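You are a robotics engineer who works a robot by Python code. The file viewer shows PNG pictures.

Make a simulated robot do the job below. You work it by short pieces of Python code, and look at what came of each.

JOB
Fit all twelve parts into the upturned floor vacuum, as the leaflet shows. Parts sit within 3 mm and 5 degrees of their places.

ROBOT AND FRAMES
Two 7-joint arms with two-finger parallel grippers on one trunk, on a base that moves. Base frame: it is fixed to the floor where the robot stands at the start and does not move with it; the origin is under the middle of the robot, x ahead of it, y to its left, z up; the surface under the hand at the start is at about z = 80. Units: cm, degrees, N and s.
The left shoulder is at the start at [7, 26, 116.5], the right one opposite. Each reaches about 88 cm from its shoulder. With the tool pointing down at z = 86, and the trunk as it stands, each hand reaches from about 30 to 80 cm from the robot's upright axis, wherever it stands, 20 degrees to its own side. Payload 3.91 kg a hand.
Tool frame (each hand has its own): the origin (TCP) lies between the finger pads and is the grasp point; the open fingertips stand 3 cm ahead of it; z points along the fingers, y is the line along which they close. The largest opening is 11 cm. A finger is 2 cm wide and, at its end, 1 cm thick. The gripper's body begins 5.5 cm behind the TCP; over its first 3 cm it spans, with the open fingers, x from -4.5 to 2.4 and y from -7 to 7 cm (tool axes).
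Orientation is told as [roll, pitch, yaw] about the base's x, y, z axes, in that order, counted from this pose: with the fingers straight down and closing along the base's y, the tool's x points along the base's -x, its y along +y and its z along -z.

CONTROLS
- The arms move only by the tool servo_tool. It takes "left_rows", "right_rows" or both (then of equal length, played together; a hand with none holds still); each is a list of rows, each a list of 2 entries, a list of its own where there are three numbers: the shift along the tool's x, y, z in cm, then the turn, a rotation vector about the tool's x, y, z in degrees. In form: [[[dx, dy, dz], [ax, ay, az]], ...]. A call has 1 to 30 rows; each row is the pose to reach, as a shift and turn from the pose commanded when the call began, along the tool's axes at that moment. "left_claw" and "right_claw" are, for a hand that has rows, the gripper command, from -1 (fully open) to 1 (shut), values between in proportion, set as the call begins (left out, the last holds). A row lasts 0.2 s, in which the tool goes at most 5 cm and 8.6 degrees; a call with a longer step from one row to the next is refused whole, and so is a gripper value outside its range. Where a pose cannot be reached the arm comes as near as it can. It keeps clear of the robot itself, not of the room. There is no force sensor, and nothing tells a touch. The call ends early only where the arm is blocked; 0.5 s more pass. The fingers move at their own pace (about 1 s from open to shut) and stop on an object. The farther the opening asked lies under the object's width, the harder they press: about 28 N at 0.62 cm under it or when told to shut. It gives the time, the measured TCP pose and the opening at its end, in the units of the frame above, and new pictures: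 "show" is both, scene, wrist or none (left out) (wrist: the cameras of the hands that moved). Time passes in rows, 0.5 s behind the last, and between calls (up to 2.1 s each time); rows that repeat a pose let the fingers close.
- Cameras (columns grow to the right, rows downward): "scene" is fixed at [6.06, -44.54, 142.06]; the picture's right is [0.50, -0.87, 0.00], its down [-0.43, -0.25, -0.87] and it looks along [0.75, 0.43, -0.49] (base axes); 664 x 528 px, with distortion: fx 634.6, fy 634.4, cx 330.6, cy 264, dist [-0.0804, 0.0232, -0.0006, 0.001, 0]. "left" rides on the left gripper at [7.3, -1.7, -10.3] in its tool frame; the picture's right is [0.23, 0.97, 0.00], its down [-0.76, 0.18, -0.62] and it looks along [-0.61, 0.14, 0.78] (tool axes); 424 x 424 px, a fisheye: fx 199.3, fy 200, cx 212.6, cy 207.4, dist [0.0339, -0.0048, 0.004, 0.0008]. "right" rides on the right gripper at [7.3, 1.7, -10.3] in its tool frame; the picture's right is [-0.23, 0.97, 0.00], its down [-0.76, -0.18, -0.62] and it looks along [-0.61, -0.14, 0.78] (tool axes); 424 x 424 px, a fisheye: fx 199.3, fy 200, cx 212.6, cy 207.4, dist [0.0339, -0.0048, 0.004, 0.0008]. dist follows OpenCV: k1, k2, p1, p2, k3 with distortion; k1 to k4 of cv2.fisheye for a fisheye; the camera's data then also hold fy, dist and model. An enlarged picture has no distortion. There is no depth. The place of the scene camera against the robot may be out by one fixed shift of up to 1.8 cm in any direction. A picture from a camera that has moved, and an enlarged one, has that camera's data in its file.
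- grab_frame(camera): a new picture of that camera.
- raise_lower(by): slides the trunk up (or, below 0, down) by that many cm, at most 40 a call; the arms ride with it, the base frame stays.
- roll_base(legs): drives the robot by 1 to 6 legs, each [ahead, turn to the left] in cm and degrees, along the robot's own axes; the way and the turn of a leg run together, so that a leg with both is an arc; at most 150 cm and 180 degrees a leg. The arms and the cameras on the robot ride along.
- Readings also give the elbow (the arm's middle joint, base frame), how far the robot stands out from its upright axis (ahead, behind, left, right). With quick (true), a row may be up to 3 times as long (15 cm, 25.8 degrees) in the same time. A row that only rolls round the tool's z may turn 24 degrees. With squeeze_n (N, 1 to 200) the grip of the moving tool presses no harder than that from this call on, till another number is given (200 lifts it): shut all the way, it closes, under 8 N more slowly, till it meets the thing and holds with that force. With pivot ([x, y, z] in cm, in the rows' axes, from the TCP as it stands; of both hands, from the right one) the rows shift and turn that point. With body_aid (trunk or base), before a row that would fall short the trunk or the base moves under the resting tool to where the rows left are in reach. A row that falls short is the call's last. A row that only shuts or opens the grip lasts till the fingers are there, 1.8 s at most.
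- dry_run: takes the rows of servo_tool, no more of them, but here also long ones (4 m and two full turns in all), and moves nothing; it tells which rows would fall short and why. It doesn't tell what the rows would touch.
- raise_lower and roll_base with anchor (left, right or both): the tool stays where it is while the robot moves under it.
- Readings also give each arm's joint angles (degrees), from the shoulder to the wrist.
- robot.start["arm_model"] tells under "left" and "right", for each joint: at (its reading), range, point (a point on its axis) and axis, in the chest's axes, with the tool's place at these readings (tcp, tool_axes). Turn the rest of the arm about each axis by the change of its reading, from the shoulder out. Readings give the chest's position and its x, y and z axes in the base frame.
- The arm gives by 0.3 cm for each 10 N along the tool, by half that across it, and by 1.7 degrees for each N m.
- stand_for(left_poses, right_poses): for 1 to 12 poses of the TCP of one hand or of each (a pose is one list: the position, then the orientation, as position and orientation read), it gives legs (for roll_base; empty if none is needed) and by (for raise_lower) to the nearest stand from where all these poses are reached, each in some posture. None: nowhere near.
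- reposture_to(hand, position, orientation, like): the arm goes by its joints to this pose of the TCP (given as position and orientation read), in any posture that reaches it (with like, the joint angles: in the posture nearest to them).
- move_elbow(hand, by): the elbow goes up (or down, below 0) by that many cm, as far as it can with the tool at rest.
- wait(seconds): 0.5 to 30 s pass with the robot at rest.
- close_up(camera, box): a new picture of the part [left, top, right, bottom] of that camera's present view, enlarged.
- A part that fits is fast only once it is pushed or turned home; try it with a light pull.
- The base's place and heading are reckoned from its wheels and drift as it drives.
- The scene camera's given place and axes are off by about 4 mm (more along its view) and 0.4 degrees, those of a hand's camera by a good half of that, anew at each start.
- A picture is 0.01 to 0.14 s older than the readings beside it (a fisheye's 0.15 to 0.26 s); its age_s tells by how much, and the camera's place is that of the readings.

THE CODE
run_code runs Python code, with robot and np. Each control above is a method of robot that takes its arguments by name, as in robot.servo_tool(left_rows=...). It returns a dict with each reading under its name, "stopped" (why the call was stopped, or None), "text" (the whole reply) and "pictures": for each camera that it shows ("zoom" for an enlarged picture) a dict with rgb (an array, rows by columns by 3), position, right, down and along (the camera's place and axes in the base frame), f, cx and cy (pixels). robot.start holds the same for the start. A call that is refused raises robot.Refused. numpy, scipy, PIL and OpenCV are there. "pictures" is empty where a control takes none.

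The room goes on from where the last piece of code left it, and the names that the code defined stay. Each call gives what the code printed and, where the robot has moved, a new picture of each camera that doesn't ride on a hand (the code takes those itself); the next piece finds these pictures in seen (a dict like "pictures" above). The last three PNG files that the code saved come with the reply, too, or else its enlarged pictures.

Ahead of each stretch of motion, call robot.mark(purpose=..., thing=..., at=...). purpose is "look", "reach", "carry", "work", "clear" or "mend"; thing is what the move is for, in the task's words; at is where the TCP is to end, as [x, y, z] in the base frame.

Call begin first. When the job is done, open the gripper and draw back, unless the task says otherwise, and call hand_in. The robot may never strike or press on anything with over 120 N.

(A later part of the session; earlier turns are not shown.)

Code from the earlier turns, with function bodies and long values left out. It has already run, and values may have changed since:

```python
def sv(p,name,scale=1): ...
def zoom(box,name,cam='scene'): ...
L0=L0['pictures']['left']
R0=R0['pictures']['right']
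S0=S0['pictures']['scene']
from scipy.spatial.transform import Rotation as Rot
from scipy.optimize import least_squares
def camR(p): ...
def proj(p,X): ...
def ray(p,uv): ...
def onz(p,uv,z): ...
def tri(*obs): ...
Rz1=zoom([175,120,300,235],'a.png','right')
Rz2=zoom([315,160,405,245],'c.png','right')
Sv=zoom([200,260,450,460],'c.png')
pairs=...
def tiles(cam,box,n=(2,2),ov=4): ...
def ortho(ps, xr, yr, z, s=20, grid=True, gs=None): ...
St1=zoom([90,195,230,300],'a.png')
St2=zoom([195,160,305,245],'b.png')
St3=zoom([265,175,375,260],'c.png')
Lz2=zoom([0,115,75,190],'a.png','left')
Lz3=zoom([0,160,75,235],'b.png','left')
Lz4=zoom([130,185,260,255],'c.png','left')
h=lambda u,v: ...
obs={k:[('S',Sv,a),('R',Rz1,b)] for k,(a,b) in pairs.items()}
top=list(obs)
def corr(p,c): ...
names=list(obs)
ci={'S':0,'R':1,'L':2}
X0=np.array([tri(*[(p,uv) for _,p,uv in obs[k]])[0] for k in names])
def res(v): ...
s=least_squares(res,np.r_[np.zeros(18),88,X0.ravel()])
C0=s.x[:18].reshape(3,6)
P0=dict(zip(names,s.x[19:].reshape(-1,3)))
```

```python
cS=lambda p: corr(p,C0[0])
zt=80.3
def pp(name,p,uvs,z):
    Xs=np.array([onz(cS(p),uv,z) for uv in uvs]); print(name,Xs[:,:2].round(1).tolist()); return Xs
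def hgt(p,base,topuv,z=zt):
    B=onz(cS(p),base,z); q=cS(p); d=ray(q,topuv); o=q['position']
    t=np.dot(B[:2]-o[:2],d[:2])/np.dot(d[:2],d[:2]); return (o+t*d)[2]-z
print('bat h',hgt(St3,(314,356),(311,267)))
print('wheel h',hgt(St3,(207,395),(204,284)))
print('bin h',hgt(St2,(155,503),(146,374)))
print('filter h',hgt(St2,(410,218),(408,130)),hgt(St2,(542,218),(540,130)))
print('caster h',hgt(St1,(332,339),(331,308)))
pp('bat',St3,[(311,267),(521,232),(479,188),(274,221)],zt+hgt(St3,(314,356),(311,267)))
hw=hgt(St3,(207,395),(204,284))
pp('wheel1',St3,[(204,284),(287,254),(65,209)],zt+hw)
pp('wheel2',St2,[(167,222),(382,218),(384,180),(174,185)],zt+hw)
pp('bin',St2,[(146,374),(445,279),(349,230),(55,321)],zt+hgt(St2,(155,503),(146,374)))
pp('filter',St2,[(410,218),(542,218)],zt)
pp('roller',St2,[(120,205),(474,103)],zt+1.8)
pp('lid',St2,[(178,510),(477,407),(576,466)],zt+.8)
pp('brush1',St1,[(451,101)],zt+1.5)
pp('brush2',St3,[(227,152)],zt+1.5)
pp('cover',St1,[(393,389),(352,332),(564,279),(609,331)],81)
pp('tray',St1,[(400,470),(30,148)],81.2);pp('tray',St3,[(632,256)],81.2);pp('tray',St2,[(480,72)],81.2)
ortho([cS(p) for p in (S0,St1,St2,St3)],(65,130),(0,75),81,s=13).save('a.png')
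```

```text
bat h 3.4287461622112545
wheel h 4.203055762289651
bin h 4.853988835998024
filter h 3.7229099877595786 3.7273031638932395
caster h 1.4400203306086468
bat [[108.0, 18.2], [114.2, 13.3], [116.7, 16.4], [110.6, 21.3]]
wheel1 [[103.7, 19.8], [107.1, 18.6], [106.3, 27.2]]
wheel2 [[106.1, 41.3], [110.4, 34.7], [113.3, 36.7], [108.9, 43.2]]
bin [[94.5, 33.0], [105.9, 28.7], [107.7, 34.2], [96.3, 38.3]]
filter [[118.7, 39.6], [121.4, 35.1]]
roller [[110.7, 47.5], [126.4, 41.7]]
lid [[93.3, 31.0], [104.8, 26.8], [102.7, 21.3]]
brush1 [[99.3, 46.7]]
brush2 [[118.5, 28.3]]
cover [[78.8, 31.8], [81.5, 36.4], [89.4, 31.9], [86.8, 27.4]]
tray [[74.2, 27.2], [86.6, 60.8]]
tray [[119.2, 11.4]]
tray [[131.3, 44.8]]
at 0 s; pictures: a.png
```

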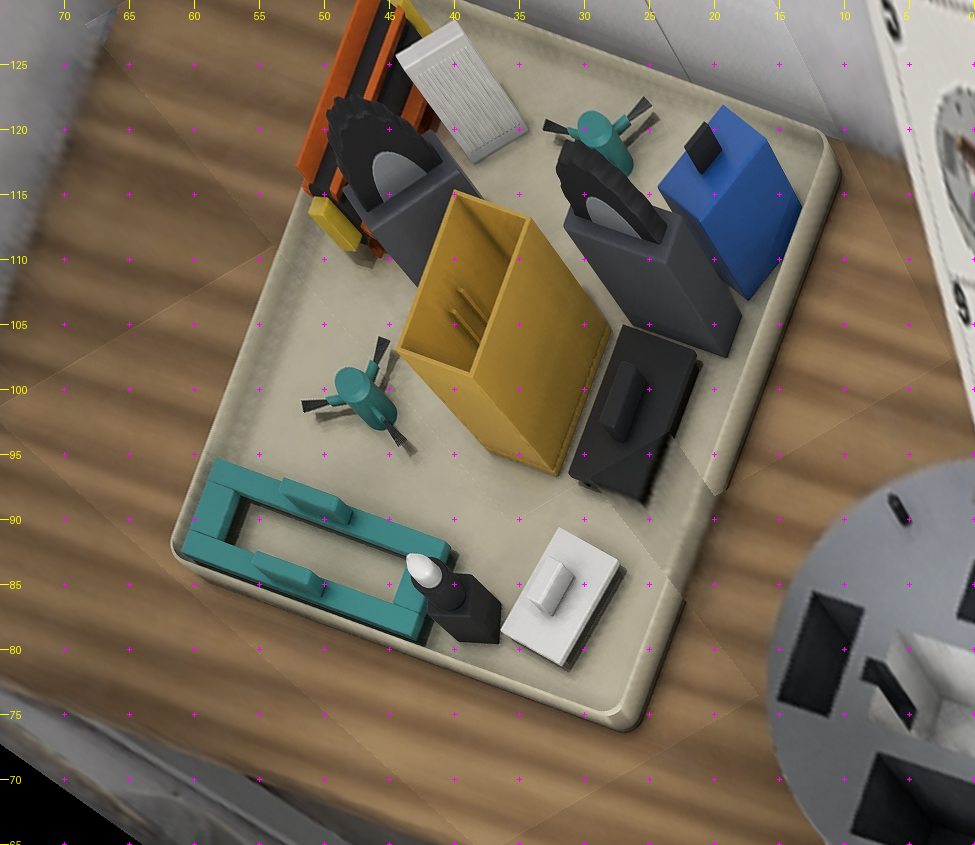

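```python
AM=robot.start['arm_model']
def fk(q,side='left',full=False):
    m=AM[side]; R=np.eye(3); t=np.zeros(3); pts=[]; axs=[]
    for i in range(7):
        a=np.array(m['axis'][i]); a=a/np.linalg.norm(a); p=np.array(m['point'][i])
        pts.append(R@p+t); axs.append(R@a)
        Ri=Rot.from_rotvec(a*np.radians(q[i]-m['at'][i])).as_matrix()
        t=t+R@(p-Ri@p); R=R@Ri
    P=R@np.array(m['tcp'])+t; T=R@np.array(m['tool_axes']).T
    return (P,T,np.array(pts),np.array(axs)) if full else (P,T)
Rdown=np.diag([-1.,1,-1])
def Rori(o): return Rot.from_euler('xyz',o,degrees=True).as_matrix()@Rdown
def ori(R): return Rot.from_matrix(R@Rdown.T).as_euler('xyz',degrees=True)
rng=np.array(AM['left']['range']); mid=rng.mean(1); half=(rng[:,1]-rng[:,0])/2
def ik(P,T,q0,it=120):
    q=np.array(q0,float)
    for k in range(it):
        p,t,pts,axs=fk(q,full=True)
        e=np.r_[P-p,20*Rot.from_matrix(T@t.T).as_rotvec()]
        J=np.vstack([np.cross(axs,p-pts).T,20*axs.T])
        Jp=J.T@np.linalg.inv(J@J.T+0.5*np.eye(6))
        u=(q-mid)/half; g=-u**7*0.3 if k<it-15 else 0*u
        n=np.linalg.svd(J)[2][-1]
        dq=Jp@e+n*(n@g); mx=np.abs(dq).max()
        if mx>.2: dq*=.2/mx
        q=np.clip(q+np.degrees(dq),rng[:,0],rng[:,1])
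        if k>25 and mx<2e-4: break
    return q,np.linalg.norm(e)
P,T,pts,axs=fk(AM['left']['at'],full=True)
print(np.linalg.norm(pts[3]-pts[1]),np.linalg.norm(pts[5]-pts[3]),np.linalg.norm(pts[4]-pts[3]),np.linalg.norm(pts[5]-pts[4]))
th=np.radians(-19.8); ex=np.array([np.cos(th),np.sin(th)]); ey=np.array([-np.sin(th),np.cos(th)])
# wall foot and leaflet foot
zz=zoom([300,170,400,250],'a.png')
for uv in [(365,213),(395,224),(232,155),(200,160),(100,182),(14,207),(575,421),(372,281)]:
    X=onz(cS(S0),uv,80); print(uv,X,X[:2]@ex,X[:2]@ey)
```

```text
37.970169870570764 25.458929671138968 23.414993060003248 7.7481352595318045
(365, 213) [122.56  14.27  80.  ] 110.48345851265842 54.94421765000559
(395, 224) [120.85   6.06  80.  ] 111.65091445970015 46.6427866148918
(232, 155) [137.8   63.55  80.  ] 108.12905718138873 106.4727710769085
(200, 160) [130.31  68.73  80.  ] 99.32168307879691 108.80816261633103
(100, 182) [105.51  80.66  80.  ] 71.95010741407953 111.63124981915593
(14, 207) [84.59 86.82 80.  ] 50.18343722332316 110.33942331636096
(575, 421) [ 77.84 -40.91  80.  ] 87.09607032322121 -12.128230555625425
(372, 281) [96.93 -0.36 80.  ] 91.31795039148003 32.49224341049431
at 0 s; pictures: a.png
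```

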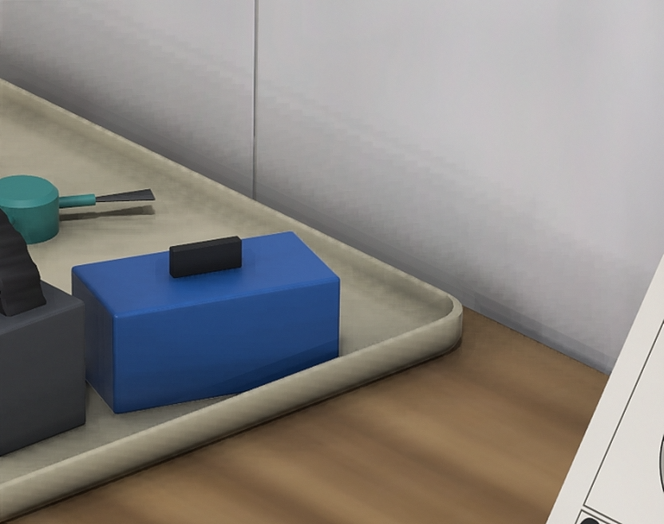

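```python
poses=[(112.4,17.3,87,-38),(84.1,31.9,84,-29.5),(106.7,22.9,88,-109.4),(109.7,39,88,-57),(118.5,44.6,85,-20),(87.5,50.5,84,-110),(101.1,33.6,87,-20),(120.4,37.5,86,-59),(98,26.2,84,-20),(99.3,46.7,84,-50),(118.5,28.3,84,-30),(82,38,85,-70),
(75.3,-7.7,89,-108.3),(64.5,-16.7,91,-18.3),(72,6,91,-18.3),(68.3,-5.3,89,-108.3),(60.6,-2.8,89,-108.3),(60.6,-2.8,89,-18.3),(81.4,-9.7,91,-18.3),(76,-18,91,-30),(82,0.5,91,-30),(112.4,17.3,102,-38),(118.5,44.6,100,-20),(120.4,37.5,100,-59),(64.5,-16.7,102,-18.3)]
def evalstand(e0,y0,hd,cz,verbose=False,q0=None):
    B=np.r_[e0*ex+y0*ey,cz]; Rb=Rot.from_euler('z',hd,degrees=True).as_matrix()
    worst=0; q=np.array(AM['left']['at']) if q0 is None else q0; out=[]
    for x,y,z,ps in poses:
        Pp=Rb.T@(np.array([x,y,z])-B); Tt=Rb.T@Rori([0,0,ps])
        q1,e=ik(Pp,Tt,q)
        u=np.abs((q1-mid)/half); w=u.max()+e
        worst=max(worst,w)
        if verbose: print((x,y,z,ps),Pp.round(0),q1.round(0),round(e,2),round(u.max(),2))
    return worst
r=robot.stand_for(left_poses=[[[x,y,z],[0,0,ps]] for x,y,z,ps in [poses[i] for i in (0,2,4,5,7,10,12,13,16,18,19,20)]])
print(r['text'])
print(evalstand(18.5,45,-64,116.4,True))
```

```text
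Traceback (most recent call last):
  File "code14", line 14, in <module>
    r=robot.stand_for(left_poses=[[[x,y,z],[0,0,ps]] for x,y,z,ps in [poses[i] for i in (0,2,4,5,7,10,12,13,16,18,19,20)]])
Refused: a pose must be a list of 6 entries
at 0 s; pictures: none, as the robot has not moved
```

```python
r=robot.stand_for(left_poses=[[x,y,z,0,0,ps] for x,y,z,ps in [poses[i] for i in (0,2,4,5,7,10,12,13,16,18,19,20)]])
print(r['text'])
import time;t0=time.time()
print(evalstand(18.5,45,-64,116.4,True),time.time()-t0)
```

```text
legs: [[0.0, 51.3], [48.02, 0.0], [0.0, -141.3]]
by: -10.0
(112.4, 17.3, 87, -38) [ 52.  63. -29.] [  98.   58. -117.   56.  -76.   15.  115.] 0.0 0.9
(84.1, 31.9, 84, -29.5) [ 26.  44. -32.] [  91.   84. -109.  142.  -79.  -14.  172.] 3.17 1.0
(106.7, 22.9, 88, -109.4) [ 44.  61. -28.] [ 107.   72. -118.   84.  -78.    6.   57.] 0.0 0.93
(109.7, 39, 88, -57) [ 31.  71. -28.] [ 25.  94. -35.  85. -81.   4.  90.] 0.0 0.96
(118.5, 44.6, 85, -20) [ 30.  81. -31.] [  90.   83. -107.   46.  -78.   11.   98.] 0.0 0.93
(87.5, 50.5, 84, -110) [ 11.  56. -32.] [ 37. 119. -90. 135. -38. -12.  53.] 0.0 0.87
(101.1, 33.6, 87, -20) [ 32.  60. -29.] [ 57.  91. -64. 107. -83.  -1. 150.] 0.0 0.99
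(120.4, 37.5, 86, -59) [ 37.  79. -30.] [  94.   70. -118.   33.  -77.   21.   61.] 0.0 0.92
(98, 26.2, 84, -20) [ 38.  54. -32.] [  92.   80. -105.  108.  -77.   -4.  161.] 0.0 0.94
(99.3, 46.7, 84, -50) [ 20.  65. -32.] [ 36. 111. -74. 113. -50.   2. 110.] 0.0 0.64
(118.5, 28.3, 84, -30) [ 45.  74. -32.] [  90.   63. -114.   38.  -74.   19.  102.] 0.0 0.89
(82, 38, 85, -70) [ 20.  45. -31.] [-13. 108. -27. 144. -50. -22. 132.] 3.7 1.0
(75.3, -7.7, 89, -108.3) [ 58.  19. -27.] [ 103.   20. -116.   86.  -69.   13.  111.] 0.0 0.82
(64.5, -16.7, 91, -18.3) [ 61.   5. -25.] [ 89.  -2. -82.  49. -84.  -8. 172.] 8.41 1.0
(72, 6, 91, -18.3) [ 44.  22. -25.] [ 101.   34. -103.  123.  -79.    4.  172.] 17.92 1.0
(68.3, -5.3, 89, -108.3) [ 53.  14. -27.] [ 103.   17. -115.   98.  -68.   10.  126.] 0.0 0.81
(60.6, -2.8, 89, -108.3) [ 47.   8. -27.] [ 104.   10. -112.  107.  -67.    7.  141.] 0.0 0.82
(60.6, -2.8, 89, -18.3) [ 47.   8. -27.] [ 89.  13. -90. 105. -84.  -3. 172.] 19.8 1.0
(81.4, -9.7, 91, -18.3) [ 63.  24. -25.] [ 94.  22. -95.  66. -84.   4. 172.] 3.64 1.0
(76, -18, 91, -30) [ 68.  15. -25.] [  96.   -1. -112.   33.  -82.   22.  158.] 0.0 0.98
(82, 0.5, 91, -30) [ 54.  29. -25.] [ 96.  38. -97.  98. -84.   4. 172.] 4.25 1.0
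(112.4, 17.3, 102, -38) [ 52.  63. -14.] [ 123.   51. -139.   55.  -84.   29.  112.] 0.05 1.0
(118.5, 44.6, 100, -20) [ 30.  81. -16.] [ 145.   75. -147.   40.  -84.   12.   92.] 7.64 1.0
(120.4, 37.5, 100, -59) [ 37.  79. -16.] [ 122.   62. -147.   29.  -84.   33.   54.] 3.71 1.0
(64.5, -16.7, 102, -18.3) [ 61.   5. -14.] [105.  -3. -95.  51. -84.  14. 172.] 9.24 1.0
20.799824095701396 1.5624749660491943
at 0 s; pictures: scene
```

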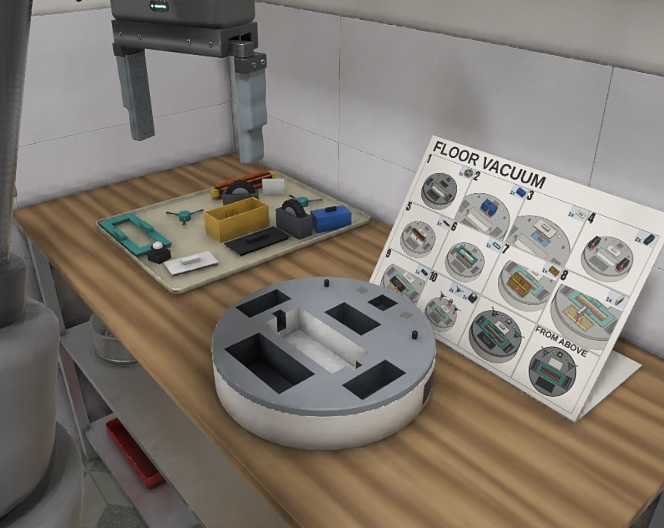

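```python
Ra=zoom([30,330,150,424],'a.png','right');sv(Ra,'a.png',2)
Rb_=zoom([290,320,410,424],'b.png','right');sv(Rb_,'b.png',2)
for uv in [(48,370),(108,392),(108,384),(320,385),(385,358),(320,392)]:
    d=ray(R0,uv); o=R0['position']
    print(uv,d,[ (o+d*(e-o[:2]@ex)/(d[:2]@ex)).round(0) for e in (90,110)])
```

```text
(48, 370) [ 0.6  -0.8   0.04] [array([ 75., -56., 138.]), array([ 90., -75., 139.])]
(108, 392) [ 0.78 -0.62  0.06] [array([ 81., -40., 139.]), array([ 98., -53., 140.])]
(108, 384) [ 0.78 -0.62  0.02] [array([ 81., -41., 137.]), array([ 97., -54., 137.])]
(320, 385) [0.98 0.22 0.03] [array([ 98.,   8., 137.]), array([122.,  13., 138.])]
(385, 358) [0.88 0.48 0.01] [array([107.,  32., 136.]), array([134.,  47., 137.])]
(320, 392) [0.98 0.21 0.06] [array([ 98.,   7., 139.]), array([121.,  12., 141.])]
at 0 s; pictures: a.png, b.png
```

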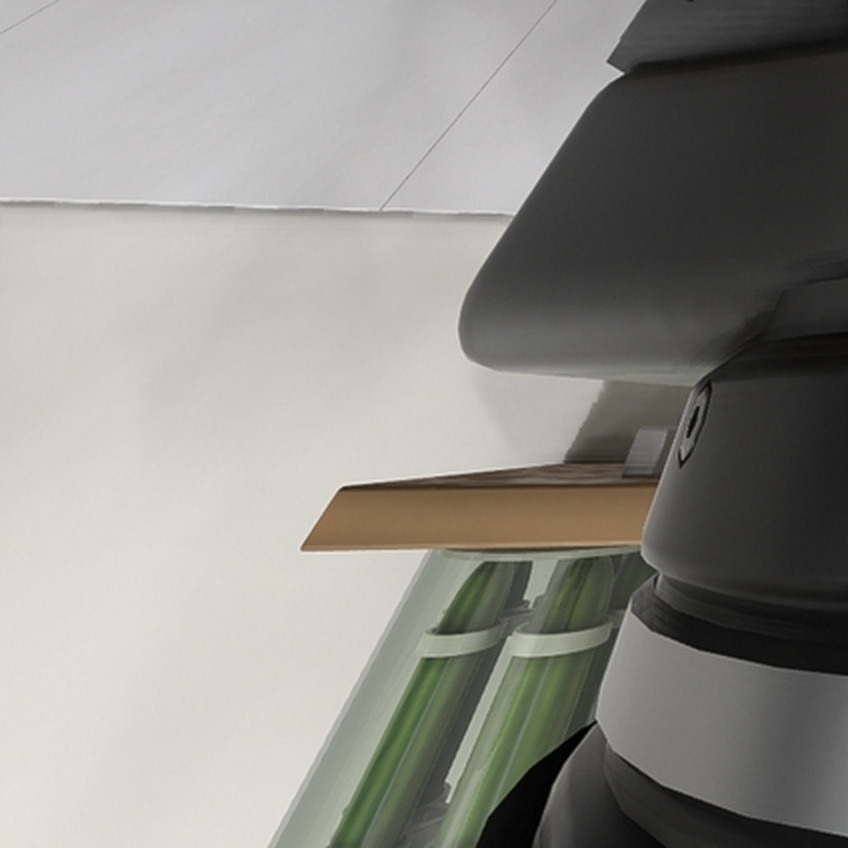

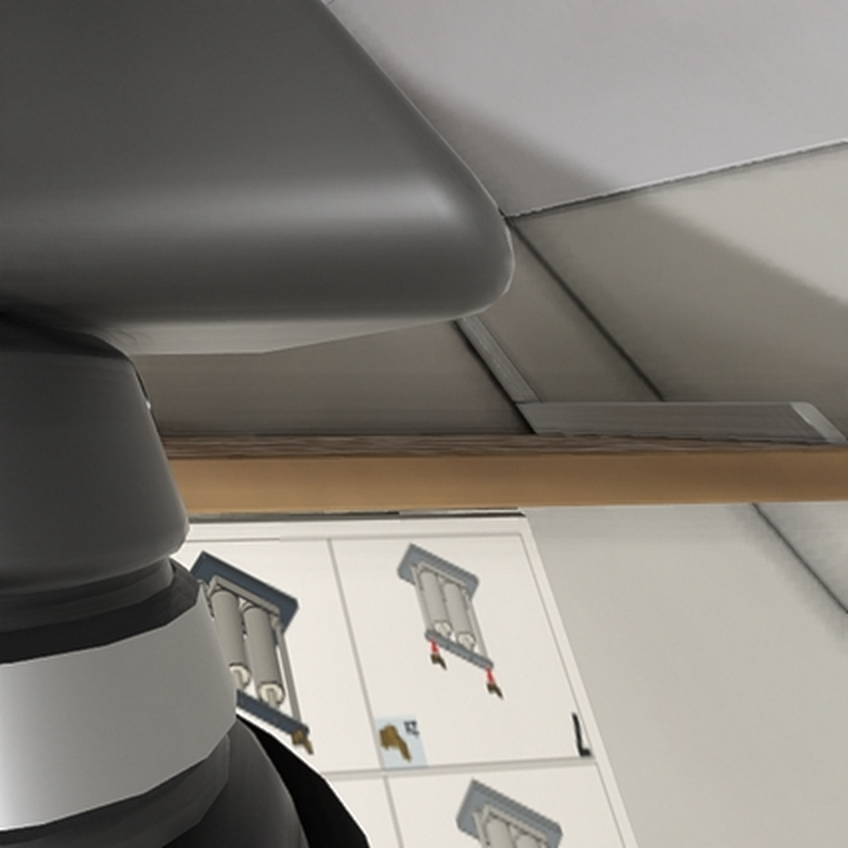

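```python
poses=[(112.4,17.3,87,-38),(84.1,31.9,84,-209.5),(84.1,31.9,84,-29.5),(106.7,22.9,88,-109.4),(109.7,39,88,-57),(118.5,44.6,85,-20),(87.5,50.5,84,-110),(101.1,33.6,87,-20),(120.4,37.5,86,-59),(98,26.2,84,-20),(99.3,46.7,84,-80),(118.5,28.3,84,-30),(82,38,85,-70),
(75.3,-7.7,89,-108.3),(64.5,-16.7,91,-198.3),(72,6,91,-198.3),(68.3,-5.3,89,-108.3),(60.6,-2.8,89,-108.3),(60.6,-2.8,89,-198.3),(81.4,-9.7,91,-108.3),(76,-18,91,-100),(82,0.5,91,-100),(112.4,17.3,99,-38),(118.5,44.6,97,-20),(120.4,37.5,97,-59),(64.5,-16.7,102,-198.3)]
def evalstand(e0,y0,hd,cz,verbose=False):
    B=np.r_[e0*ex+y0*ey,cz]; Rb=Rot.from_euler('z',hd,degrees=True).as_matrix()
    ws=[]
    for x,y,z,ps in poses:
        Pp=Rb.T@(np.array([x,y,z])-B); Tt=Rb.T@Rori([0,0,ps])
        q0=np.array([100,50,-110,80,-70,10,np.clip(ps-hd+120,-150,150)])
        q1,e=ik(Pp,Tt,q0,60)
        u=np.abs((q1-mid)/half); w=u.max()+e
        ws.append(w)
        if verbose: print((x,y,z,ps),Pp.round(0),q1.round(0),round(e,2),round(u.max(),2),'elb z',round(fk(q1,full=True)[2][3][2]+cz))
    return np.array(ws)
t0=time.time()
for hd in(-50,-65,-80):
  for y0 in (35,45,55):
    for cz in (116.4,124):
        w=evalstand(18.5,y0,hd,cz); print(hd,y0,cz,np.sort(w)[-4:],np.argsort(w)[-4:],w.mean().round(2))
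print(time.time()-t0)
```

```text
-50 35 116.4 [ 7.82 11.72 21.31 25.03] [11  8 23 24] 3.44
-50 35 124 [ 9.13  9.22 11.38 14.69] [11 23  8 24] 2.49
-50 45 116.4 [ 7.    7.86 10.25 14.24] [25 14 24 20] 2.5
-50 45 124 [ 5.87  7.41  8.85 18.82] [11 25 14 20] 2.42
-50 55 116.4 [13.73 15.78 16.25 18.96] [25 14 20 19] 4.77
-50 55 124 [15.25 17.87 18.09 18.79] [25 20 14 19] 5.34
-65 35 116.4 [ 1.41  2.72 42.49 45.09] [22  8 24 23] 4.26
-65 35 124 [0.95 0.97 3.95 8.16] [ 8 22 23 24] 1.24
-65 45 116.4 [2.4  4.09 5.41 8.56] [24  2 12 23] 1.53
-65 45 124 [0.95 0.97 0.99 2.56] [12 24  2 23] 0.9
-65 55 116.4 [ 9.64 10.44 11.41 18.85] [ 2 14 25 20] 3.1
-65 55 124 [ 6.57 10.1  14.01 19.51] [ 2 25 14 20] 2.67
-80 35 116.4 [ 1.15  1.23  6.92 22.72] [17 18 15 22] 1.93
-80 35 124 [ 0.93  2.58 12.58 18.53] [ 6 15  8  5] 2.02
-80 45 116.4 [ 1.58  4.64  5.1  12.14] [ 1 12 24 22] 1.62
-80 45 124 [0.91 0.91 0.94 5.89] [ 6  2 12 22] 1.01
-80 55 116.4 [ 3.45  8.15  9.86 18.56] [ 1  2 12 24] 2.37
-80 55 124 [0.97 1.   1.62 4.94] [ 9 22 12  2] 1.02
15.341091632843018
at 0 s; pictures: none, as the robot has not moved
```

```python
for hd in(-68,-73,-78):
  for y0 in (42,46):
    for cz in (124,128):
        w=evalstand(18.5,y0,hd,cz); print(hd,y0,cz,np.sort(w)[-4:],np.argsort(w)[-4:],w.mean().round(2))
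evalstand(18.5,44,-73,125,True)
print(18.5*ex+44*ey)
```

```text
-68 42 124 [0.94 0.97 0.98 3.72] [ 2 22 24 23] 0.94
-68 42 128 [0.91 0.91 0.92 0.95] [24  2 22 23] 0.81
-68 46 124 [0.96 0.99 1.   4.3 ] [12 24  2 23] 0.97
-68 46 128 [0.91 0.92 0.95 0.96] [22 24 23  2] 0.81
-73 42 124 [0.91 0.92 1.25 1.31] [ 2 12 24 22] 0.85
-73 42 128 [0.89 0.92 0.92 0.95] [ 2  6 24 22] 0.81
-73 46 124 [0.96 0.97 0.99 2.82] [12  2 22 24] 0.9
-73 46 128 [0.93 0.94 0.94 0.95] [ 6 22  2 24] 0.81
-78 42 124 [0.9  0.91 1.01 5.52] [ 6 12 24 22] 1.0
-78 42 128 [0.88 0.92 0.93 1.01] [ 9 24  6 22] 0.81
-78 46 124 [0.94 0.95 1.99 2.9 ] [ 2 12 24 22] 0.94
-78 46 128 [0.91 0.92 0.93 0.98] [24  2  6 22] 0.81
(112.4, 17.3, 87, -38) [ 40.  71. -38.] [  78.   73. -101.   58.  -69.    8.  112.] 0.0 0.82 elb z 121
(84.1, 31.9, 84, -209.5) [ 18.  49. -41.] [ 44.  95. -93. 134. -48. -28. -19.] 0.0 0.85 elb z 125
(84.1, 31.9, 84, -29.5) [ 18.  49. -41.] [ 43.  95. -92. 134. -48. -28. 161.] 0.0 0.94 elb z 125
(106.7, 22.9, 88, -109.4) [ 33.  68. -37.] [ 72.  87. -93.  85. -69.   1.  52.] 0.0 0.82 elb z 123
(109.7, 39, 88, -57) [ 19.  75. -37.] [ 57. 102. -95.  84. -54.  10.  91.] 0.0 0.64 elb z 128
(118.5, 44.6, 85, -20) [ 16.  85. -40.] [ 41.  90. -94.  49. -46.  32. 114.] 0.0 0.67 elb z 123
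(87.5, 50.5, 84, -110) [  1.  57. -41.] [  76.  128. -130.  123.  -40.  -17.   37.] 0.0 0.89 elb z 128
(101.1, 33.6, 87, -20) [ 22.  65. -38.] [ 63. 102. -97. 105. -56.  -3. 144.] 0.0 0.84 elb z 127
(120.4, 37.5, 86, -59) [ 23.  85. -39.] [  61.   79. -101.   31.  -62.   30.   64.] 0.0 0.74 elb z 120
(98, 26.2, 84, -20) [ 28.  60. -41.] [ 57.  91. -92. 106. -57.  -8. 155.] 0.0 0.9 elb z 124
(99.3, 46.7, 84, -80) [  9.  67. -41.] [  61.  113. -117.  104.  -36.   -1.   71.] 0.0 0.79 elb z 130
(118.5, 28.3, 84, -30) [ 32.  80. -41.] [ 64.  74. -98.  36. -64.  21. 101.] 0.0 0.76 elb z 119
(82, 38, 85, -70) [ 12.  48. -40.] [ 35. 102. -99. 138. -31. -33. 109.] 0.0 0.92 elb z 129
(75.3, -7.7, 89, -108.3) [ 54.  29. -36.] [  91.   35. -112.   93.  -68.   -0.  113.] 0.0 0.81 elb z 124
(64.5, -16.7, 91, -198.3) [ 59.  16. -34.] [  93.   14. -115.   76.  -68.    9.   28.] 0.0 0.8 elb z 126
(72, 6, 91, -198.3) [ 39.  29. -34.] [  95.   45. -116.  128.  -70.  -11.   45.] 0.0 0.83 elb z 126
(68.3, -5.3, 89, -108.3) [ 49.  23. -36.] [  91.   30. -113.  104.  -68.   -4.  128.] 0.0 0.81 elb z 125
(60.6, -2.8, 89, -108.3) [ 45.  16. -36.] [  91.   22. -113.  113.  -68.   -7.  144.] 0.0 0.83 elb z 125
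(60.6, -2.8, 89, -198.3) [ 45.  16. -36.] [  92.   21. -115.  113.  -67.   -7.   54.] 0.0 0.79 elb z 125
(81.4, -9.7, 91, -108.3) [ 57.  34. -34.] [  93.   37. -114.   83.  -69.    5.  101.] 0.0 0.82 elb z 126
(76, -18, 91, -100) [ 64.  26. -34.] [  92.   21. -114.   62.  -70.   12.  107.] 0.0 0.83 elb z 125
(82, 0.5, 91, -100) [ 48.  37. -34.] [  94.   51. -113.  106.  -70.   -3.  117.] 0.0 0.83 elb z 126
(112.4, 17.3, 99, -38) [ 40.  71. -26.] [ 112.   75. -122.   64.  -83.    9.  113.] 0.0 0.99 elb z 128
(118.5, 44.6, 97, -20) [ 16.  85. -28.] [ 24. 102. -63.  56. -63.  30. 107.] 0.0 0.75 elb z 130
(120.4, 37.5, 97, -59) [ 23.  85. -28.] [ 101.   84. -113.   30.  -84.   11.   50.] 0.44 1.0 elb z 125
(64.5, -16.7, 102, -198.3) [ 59.  16. -23.] [ 108.   14. -118.   83.  -68.   20.   33.] 0.0 0.81 elb z 135
[32.31 35.13]
at 0 s; pictures: none, as the robot has not moved
```

```python
ortho([R0],(-40,100),(-60,120),15,s=5,gs=10).save('a.png')
ortho([L0],(-40,100),(-60,120),15,s=5,gs=10).save('b.png')
# lower shelf front edges, seen from two cameras
Sq=zoom([0,200,250,528],'c.png')
```

```text
at 0 s; pictures: a.png, b.png, c.png
```

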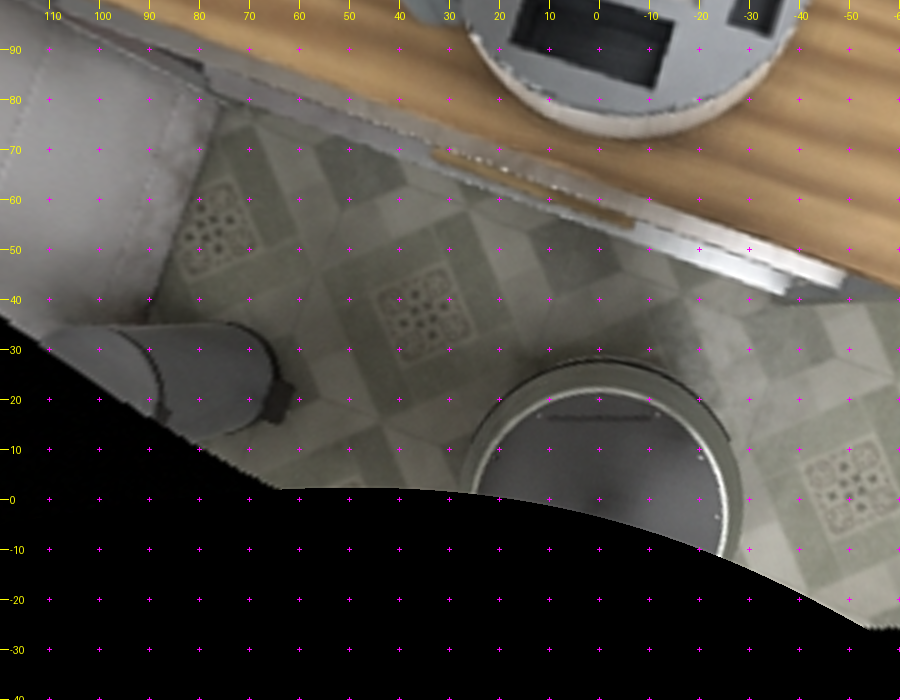

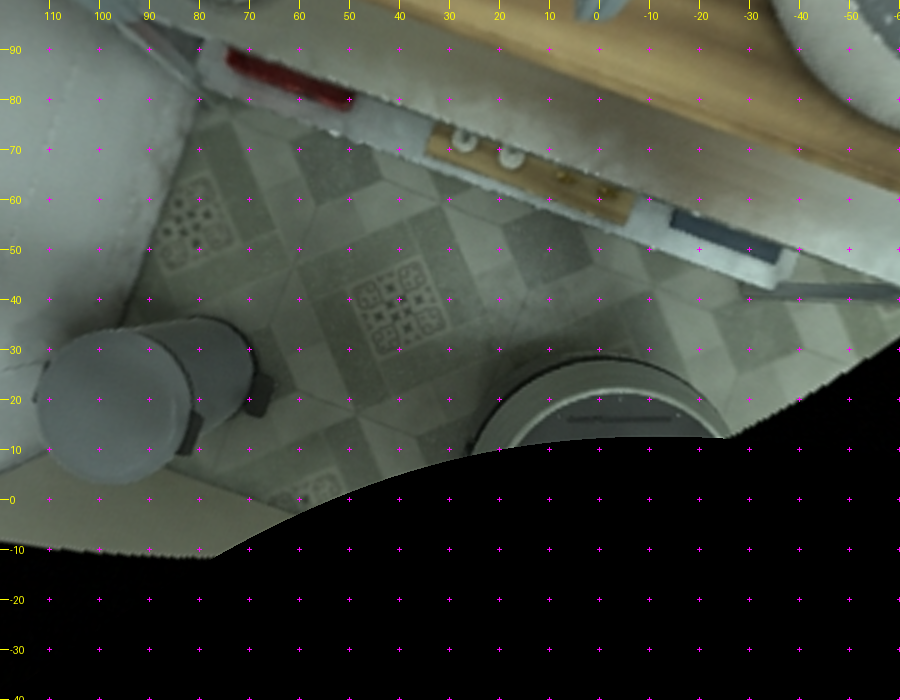

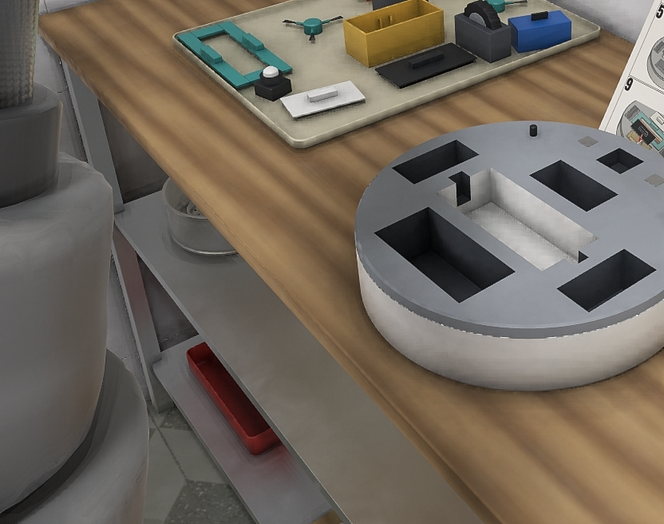

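```python
La=zoom([270,0,424,130],'a.png','left');sv(La,'a.png',2)
for uv in [(297,19),(310,30),(325,42),(362,64),(398,68),(355,91),(275,150)]:
    X=onz(L0,uv,0); print(uv,X,X[:2]@ex,X[:2]@ey)
ortho([R0],(-80,80),(-140,120),0,s=3.5,gs=20).save('b.png')
ortho([L0],(-80,80),(-140,120),0,s=3.5,gs=20).save('c.png')
```

```text
(297, 19) [-1.05 72.92  0.  ] -25.686601363125636 68.25114900704368
(310, 30) [ 1.88 82.08  0.  ] -26.037072567700946 77.86187053185063
(325, 42) [ 4.44 93.18  0.  ] -27.38629397715524 89.17572882020222
(362, 64) [  4.29 122.93   0.  ] -37.6023848081932 117.11239208883514
(398, 68) [-10.26 153.79   0.  ] -61.745737540254595 141.2260875311108
(355, 91) [ 23.09 125.42   0.  ] -20.75914221159389 125.83189074846547
(275, 150) [80.77 86.81  0.  ] 46.58385560461023 109.04075416968307
at 0 s; pictures: a.png, b.png, c.png
```

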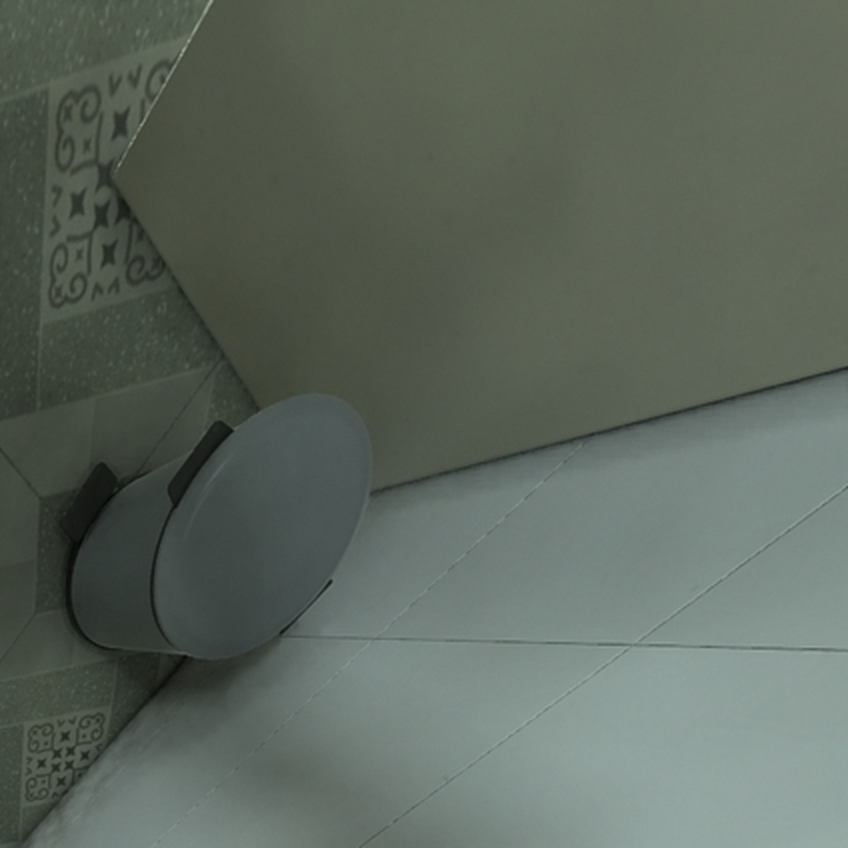

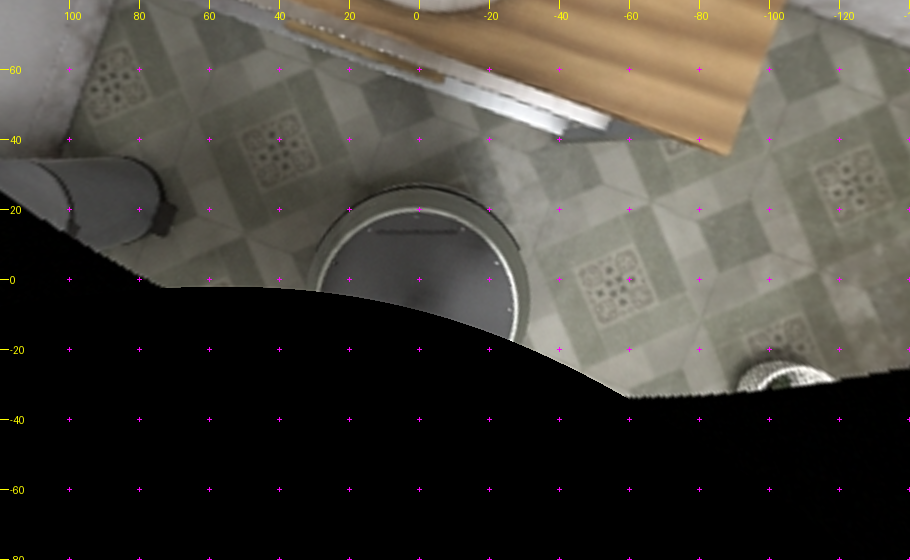

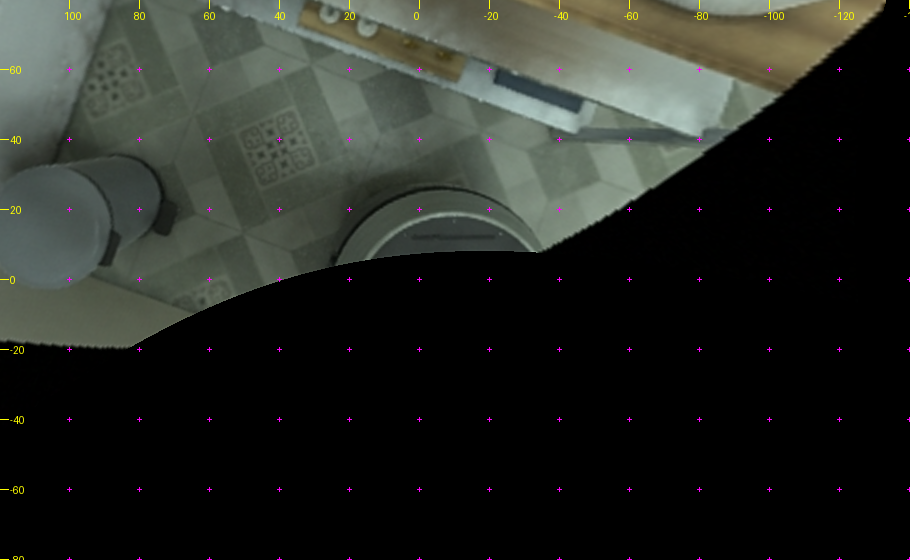

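```python
for uv in [(114,178),(258,410),(30,835),(185,660)]:
    X=onz(La,h(*uv),0); print(uv,X,X[:2]@ex,X[:2]@ey)
# tucked pose
for Pp in ([45,20,-19],[47,18,-19]):
    q,e=ik(np.array(Pp,float),Rori([0,0,-36]),AM['left']['at']); P,T,pts,_=fk(q,full=True); print(q,e,pts[3],np.hypot(*pts[3][:2]))
```

```text
(114, 178) [-11.5  59.8   0. ] -31.077480103455596 52.36812569124343
(258, 410) [ 1.45 94.69  0.  ] -30.71143194324012 89.58404145782151
(30, 835) [75.57 90.08  0.  ] 40.591155969687776 110.35822266947558
(185, 660) [ 33.74 105.11   0.  ] -3.857462732827258 110.32770502776906
[ 117.86   28.64 -114.75  122.07  -68.17   15.02  145.  ] 1.2747645810433513e-08 [38.14 41.66 15.02] 56.48609640946804
[ 116.84   25.03 -114.47  116.51  -68.12   16.18  143.38] 1.1044602722054334e-08 [39.22 39.45 14.89] 55.628383696745914
at 0 s; pictures: none, as the robot has not moved
```

```python
def oney(p,uv,e,ax=None):
    ax=ey if ax is None else ax
    d=ray(p,uv);o=np.array(p['position']); X=o+d*(e-o[:2]@ax)/(d[:2]@ax); return np.array([X[:2]@ex,X[:2]@ey,X[2]])
for e in (103,106,108):
    print(e,oney(Rb_,h(845,440),e),oney(Rb_,h(535,432),e),oney(Rb_,h(520,403),e))
for e in (-22,-25,-28):
    print(e,oney(Ra,h(342,488),e),oney(Ra,h(570,463),e))
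```

```text
103 [ 96.03 103.   137.56] [120.52 103.   137.69] [119.86 103.   135.66]
106 [ 97.86 106.   137.62] [123.11 106.   137.76] [122.43 106.   135.66]
108 [ 99.08 108.   137.66] [124.84 108.   137.8 ] [124.15 108.   135.66]
-22 [ 81.62 -22.   137.51] [105.44 -22.   137.48]
-25 [ 86.18 -25.   137.71] [112.46 -25.   137.68]
-28 [ 90.74 -28.   137.91] [119.47 -28.   137.88]
at 0 s; pictures: none, as the robot has not moved
```

```python
from scipy.spatial.transform import Slerp
ST={'r':robot.start}
def meas(r=None):
    r=r or ST['r']; return np.array(r['left_position'],float),Rori(r['left_orientation'])
def sync():
    ST['P'],ST['R']=meas()
def note(r):
    ST['r']=r; return r
def stat(r=None):
    r=r or ST['r']
    print('t',r['time_s'],'pos',r['left_position'],'ori',r['left_orientation'],'w',r['left_grip_width'],'stopped',r['stopped'])
    print('   q',r['left_joint angles'],'elbow',r['left_elbow'],'chest',r['chest position'],'base',r['robot x, y, heading'])
    if 'P' in ST:
        P,R=meas(r); print('   meas-cmd',P-ST['P'],np.degrees(Rot.from_matrix(R@ST['R'].T).as_rotvec()))
def plan(wps,v=4.0,w=8.0,blend=4.0,acc=1.6,vend=None,P0=None,R0=None):
    """wps: list of (P,R or None[,vmax of the leg]); returns list of poses, one a row, on a blended path"""
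    P0=ST['P'] if P0 is None else P0; R0=ST['R'] if R0 is None else R0
    Ps=[np.array(P0,float)];Rs=[R0];vs=[]
    for wp in wps:
        Ps.append(np.array(wp[0],float)); Rs.append(Rs[-1] if wp[1] is None else wp[1]); vs.append(wp[2] if len(wp)>2 else v)
    rv=[np.zeros(3)]
    e0=ori(Rs[0]); E=[e0]
    for i in range(1,len(Rs)):
        e=ori(Rs[i]); e[2]=E[-1][2]+((e[2]-E[-1][2]+180)%360-180); E.append(e)
    K=np.array([np.r_[p,e] for p,e in zip(Ps,E)])
    wt=np.r_[1,1,1,[v/w]*3]
    L=np.array([max(np.linalg.norm((K[i+1]-K[i])[:3]),np.linalg.norm((K[i+1]-K[i])[3:])*v/w,1e-6) for i in range(len(K)-1)])
    pts=[K[0]];vm=[vs[0]]
    for i in range(len(L)):
        a=min(blend,L[i]/2,L[i-1]/2) if i>0 else 0
        b=min(blend,L[i]/2,L[i+1]/2) if i<len(L)-1 else 0
        D=(K[i+1]-K[i])/L[i]
        for s in np.linspace(a,L[i]-b,40)[1:]: pts.append(K[i]+D*s); vm.append(vs[i])
        if b>0:
            A=K[i+1]-D*b; B=K[i+1]+(K[i+2]-K[i+1])/L[i+1]*b
            for t in np.linspace(0,1,21)[1:]: pts.append((1-t)**2*A+2*t*(1-t)*K[i+1]+t*t*B); vm.append(vs[i]*(1-t)+vs[i+1]*t)
    pts=np.array(pts); vm=np.array(vm); d=np.diff(pts,axis=0)
    ds=np.maximum(np.maximum(np.linalg.norm(d[:,:3],axis=1),np.linalg.norm(d[:,3:],axis=1)*v/w),1e-9)
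    vv=vm.copy(); vv[0]=min(vv[0],.3); vv[-1]=min(vv[-1],.2 if vend is None else vend)
    for i in range(1,len(vv)): vv[i]=min(vv[i],np.sqrt(vv[i-1]**2+2*acc*ds[i-1]))
    for i in range(len(vv)-2,-1,-1): vv[i]=min(vv[i],np.sqrt(vv[i+1]**2+2*acc*ds[i]))
    T=np.r_[0,np.cumsum(ds/((vv[1:]+vv[:-1])/2))]
    n=max(1,int(np.ceil(T[-1]))); ts=np.linspace(0,T[-1],n+1)[1:]
    Q=np.stack([np.interp(ts,T,pts[:,k]) for k in range(6)],1)
    return [(q[:3],Rori(q[3:])) for q in Q]
def rows_of(poses_):
    P0,R0=ST['P'],ST['R']
    return [[(R0.T@(p-P0)).round(4).tolist(),np.degrees(Rot.from_matrix(R0.T@r).as_rotvec()).round(4).tolist()] for p,r in poses_]
def claw(wd): return float(np.clip(1-2*wd/11.0,-1,1))
def play(poses_,width=None,**kw):
    while poses_:
        ch,poses_=poses_[:30],poses_[30:]
        a=dict(left_rows=rows_of(ch),**kw)
        if width is not None: a['left_claw']=claw(width)
        r=note(robot.servo_tool(**a))
        if r['stopped']:
            print('STOPPED',r['text']); sync(); return r
        ST['P'],ST['R']=ch[-1]
    return r
def dry(poses_):
    r=robot.dry_run(left_rows=rows_of(poses_[:30])); print(len(poses_),'rows:',r['text'])
def Y(ps): return Rori([0,0,ps])
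robot.mark(purpose='reach',thing='battery',at=[47,22,103])
note(robot.raise_lower(by=8.6)); sync(); stat()
pl=plan([((47,22,103),Y(-36))]); dry(pl)
```

```text
t 1.7 pos [50.97, 37.79, 118.54] ori [0.0, 0.2, -0.1] w 11.02 stopped None
   q [134.6, 42.0, -125.0, 98.2, -83.5, 30.9, 137.8] elbow [29.39, 49.25, 144.91] chest [0.06, 0.08, 125.25] base [0.0, 0.21, -0.1]
   meas-cmd [0. 0. 0.] [0. 0. 0.]
8 rows: every row is in reach
at 2 s; pictures: scene
```

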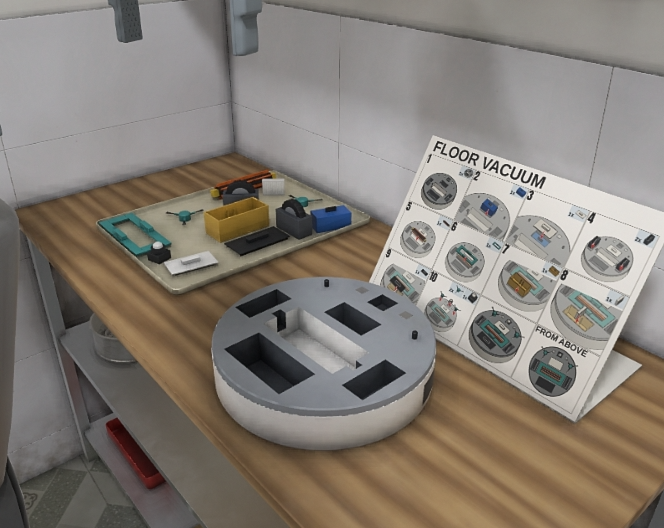

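```python
SV=tiles('scene',[205,270,445,425],(3,2)); STR=tiles('scene',[90,160,375,300],(3,2))
print([round(p['f']) for p in SV+STR])
play(pl); stat(); print(ST['r']['text'])
```

```text
[3885, 3799, 3900, 3817, 3892, 3806, 3974, 3987, 4048, 4058, 4081, 4088]
t 3.7 pos [46.96, 21.85, 102.79] ori [0.3, -0.4, -36.0] w 11.02 stopped None
   q [116.1, 29.2, -121.0, 118.5, -63.9, 11.3, 139.9] elbow [38.43, 41.97, 139.04] chest [-0.06, -0.08, 125.27] base [0.0, 0.21, -0.1]
   meas-cmd [-0.04 -0.15 -0.21] [ 0.01 -0.5   0.  ]
time_s: 3.7
left_position: [46.96, 21.85, 102.79]
left_orientation: [0.3, -0.4, -36.0]
left_grip_width: 11.02
left_joint angles: [116.1, 29.2, -121.0, 118.5, -63.9, 11.3, 139.9]
left_elbow: [38.43, 41.97, 139.04]
right_position: [45.0, -7.74, 133.96]
right_orientation: [0.0, 0.0, 0.0]
right_grip_width: 11.02
right_joint angles: [161.7, 0.8, -138.1, 95.7, -34.7, 67.2, -172.2]
right_elbow: [21.23, -24.52, 160.34]
left joints allow a turn about the tool's z of: [310.0, -30.0]
trunk travel left (down, up): [-76.1, 17.9]
robot x, y, heading: [0.0, 0.21, -0.1]
stands out: [52.1, 28.4, 49.8, 33.0]
chest position: [-0.06, -0.08, 125.27]
chest axes: [[1.0, 0.0, -0.0001], [0.0, 1.0, 0.0], [0.0001, 0.0, 1.0]]
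at 4 s; pictures: scene, 046_zoom.png, 047_zoom.png, 048_zoom.png
```

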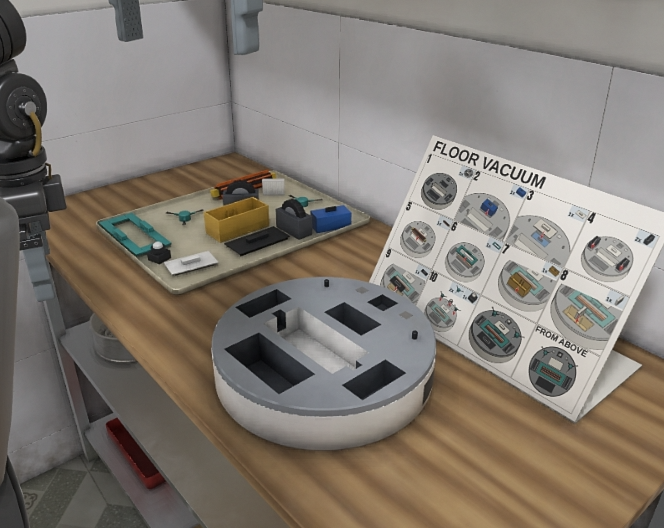

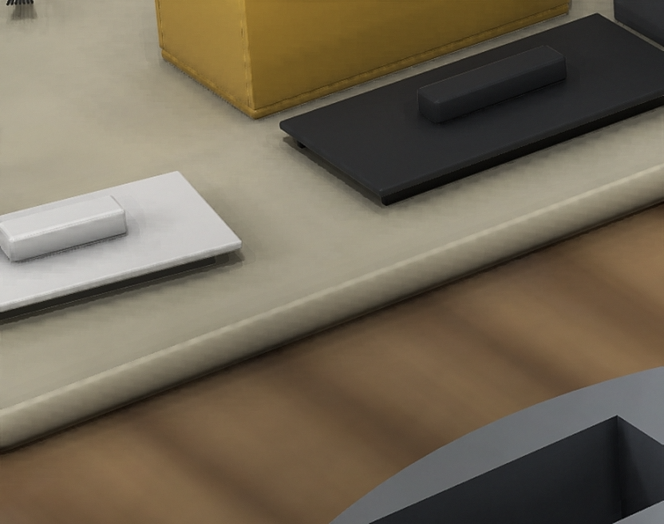

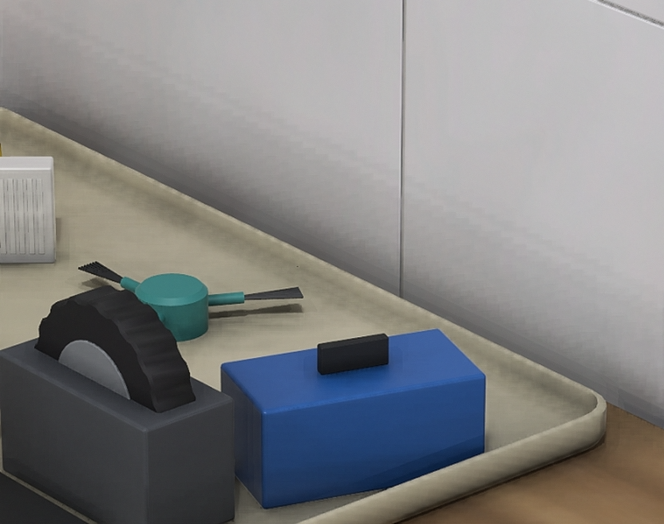

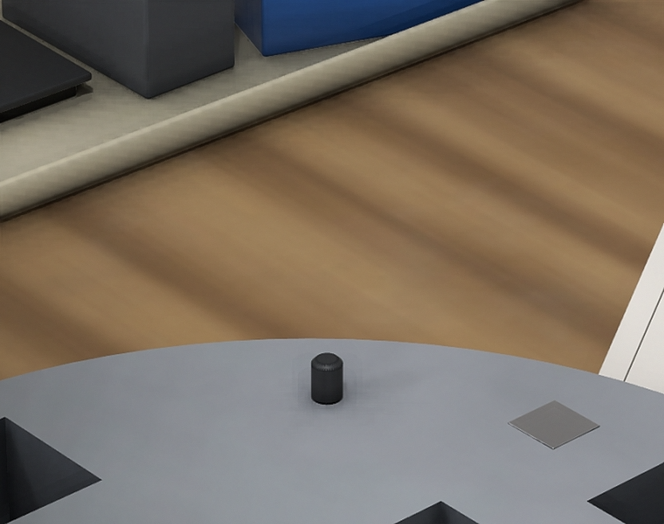

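```python
R1=robot.grab_frame(camera='right')['pictures']['right']; L1=robot.grab_frame(camera='left')['pictures']['left']
sv(R1,'a.png',2); sv(L1,'b.png',2)
Ra2=zoom([30,310,150,410],'c.png','right');sv(Ra2,'c.png',2)
P,R=meas(); print(R.T@(L1['position']-P), camR(L1)@R)
print(L0['position'],Rori(robot.start['left_orientation']).T@(L0['position']-robot.start['left_position']))
q=np.array(ST['r']['left_joint angles']); p_,t_,pts,_=fk(q,full=True); print(p_+ST['r']['chest position'],ori(t_),pts[3]+ST['r']['chest position'])
```

```text
[  7.4   -1.7  -10.47] [[ 0.23  0.97  0.  ]
 [-0.76  0.18 -0.62]
 [-0.61  0.14  0.78]]
[ 43.47  36.   120.28] [  7.43  -1.74 -10.24]
[ 46.83  21.68 103.07] [  0.21  -0.49 -35.93] [ 38.45  42.06 138.96]
at 4 s; pictures: a.png, b.png, c.png
```

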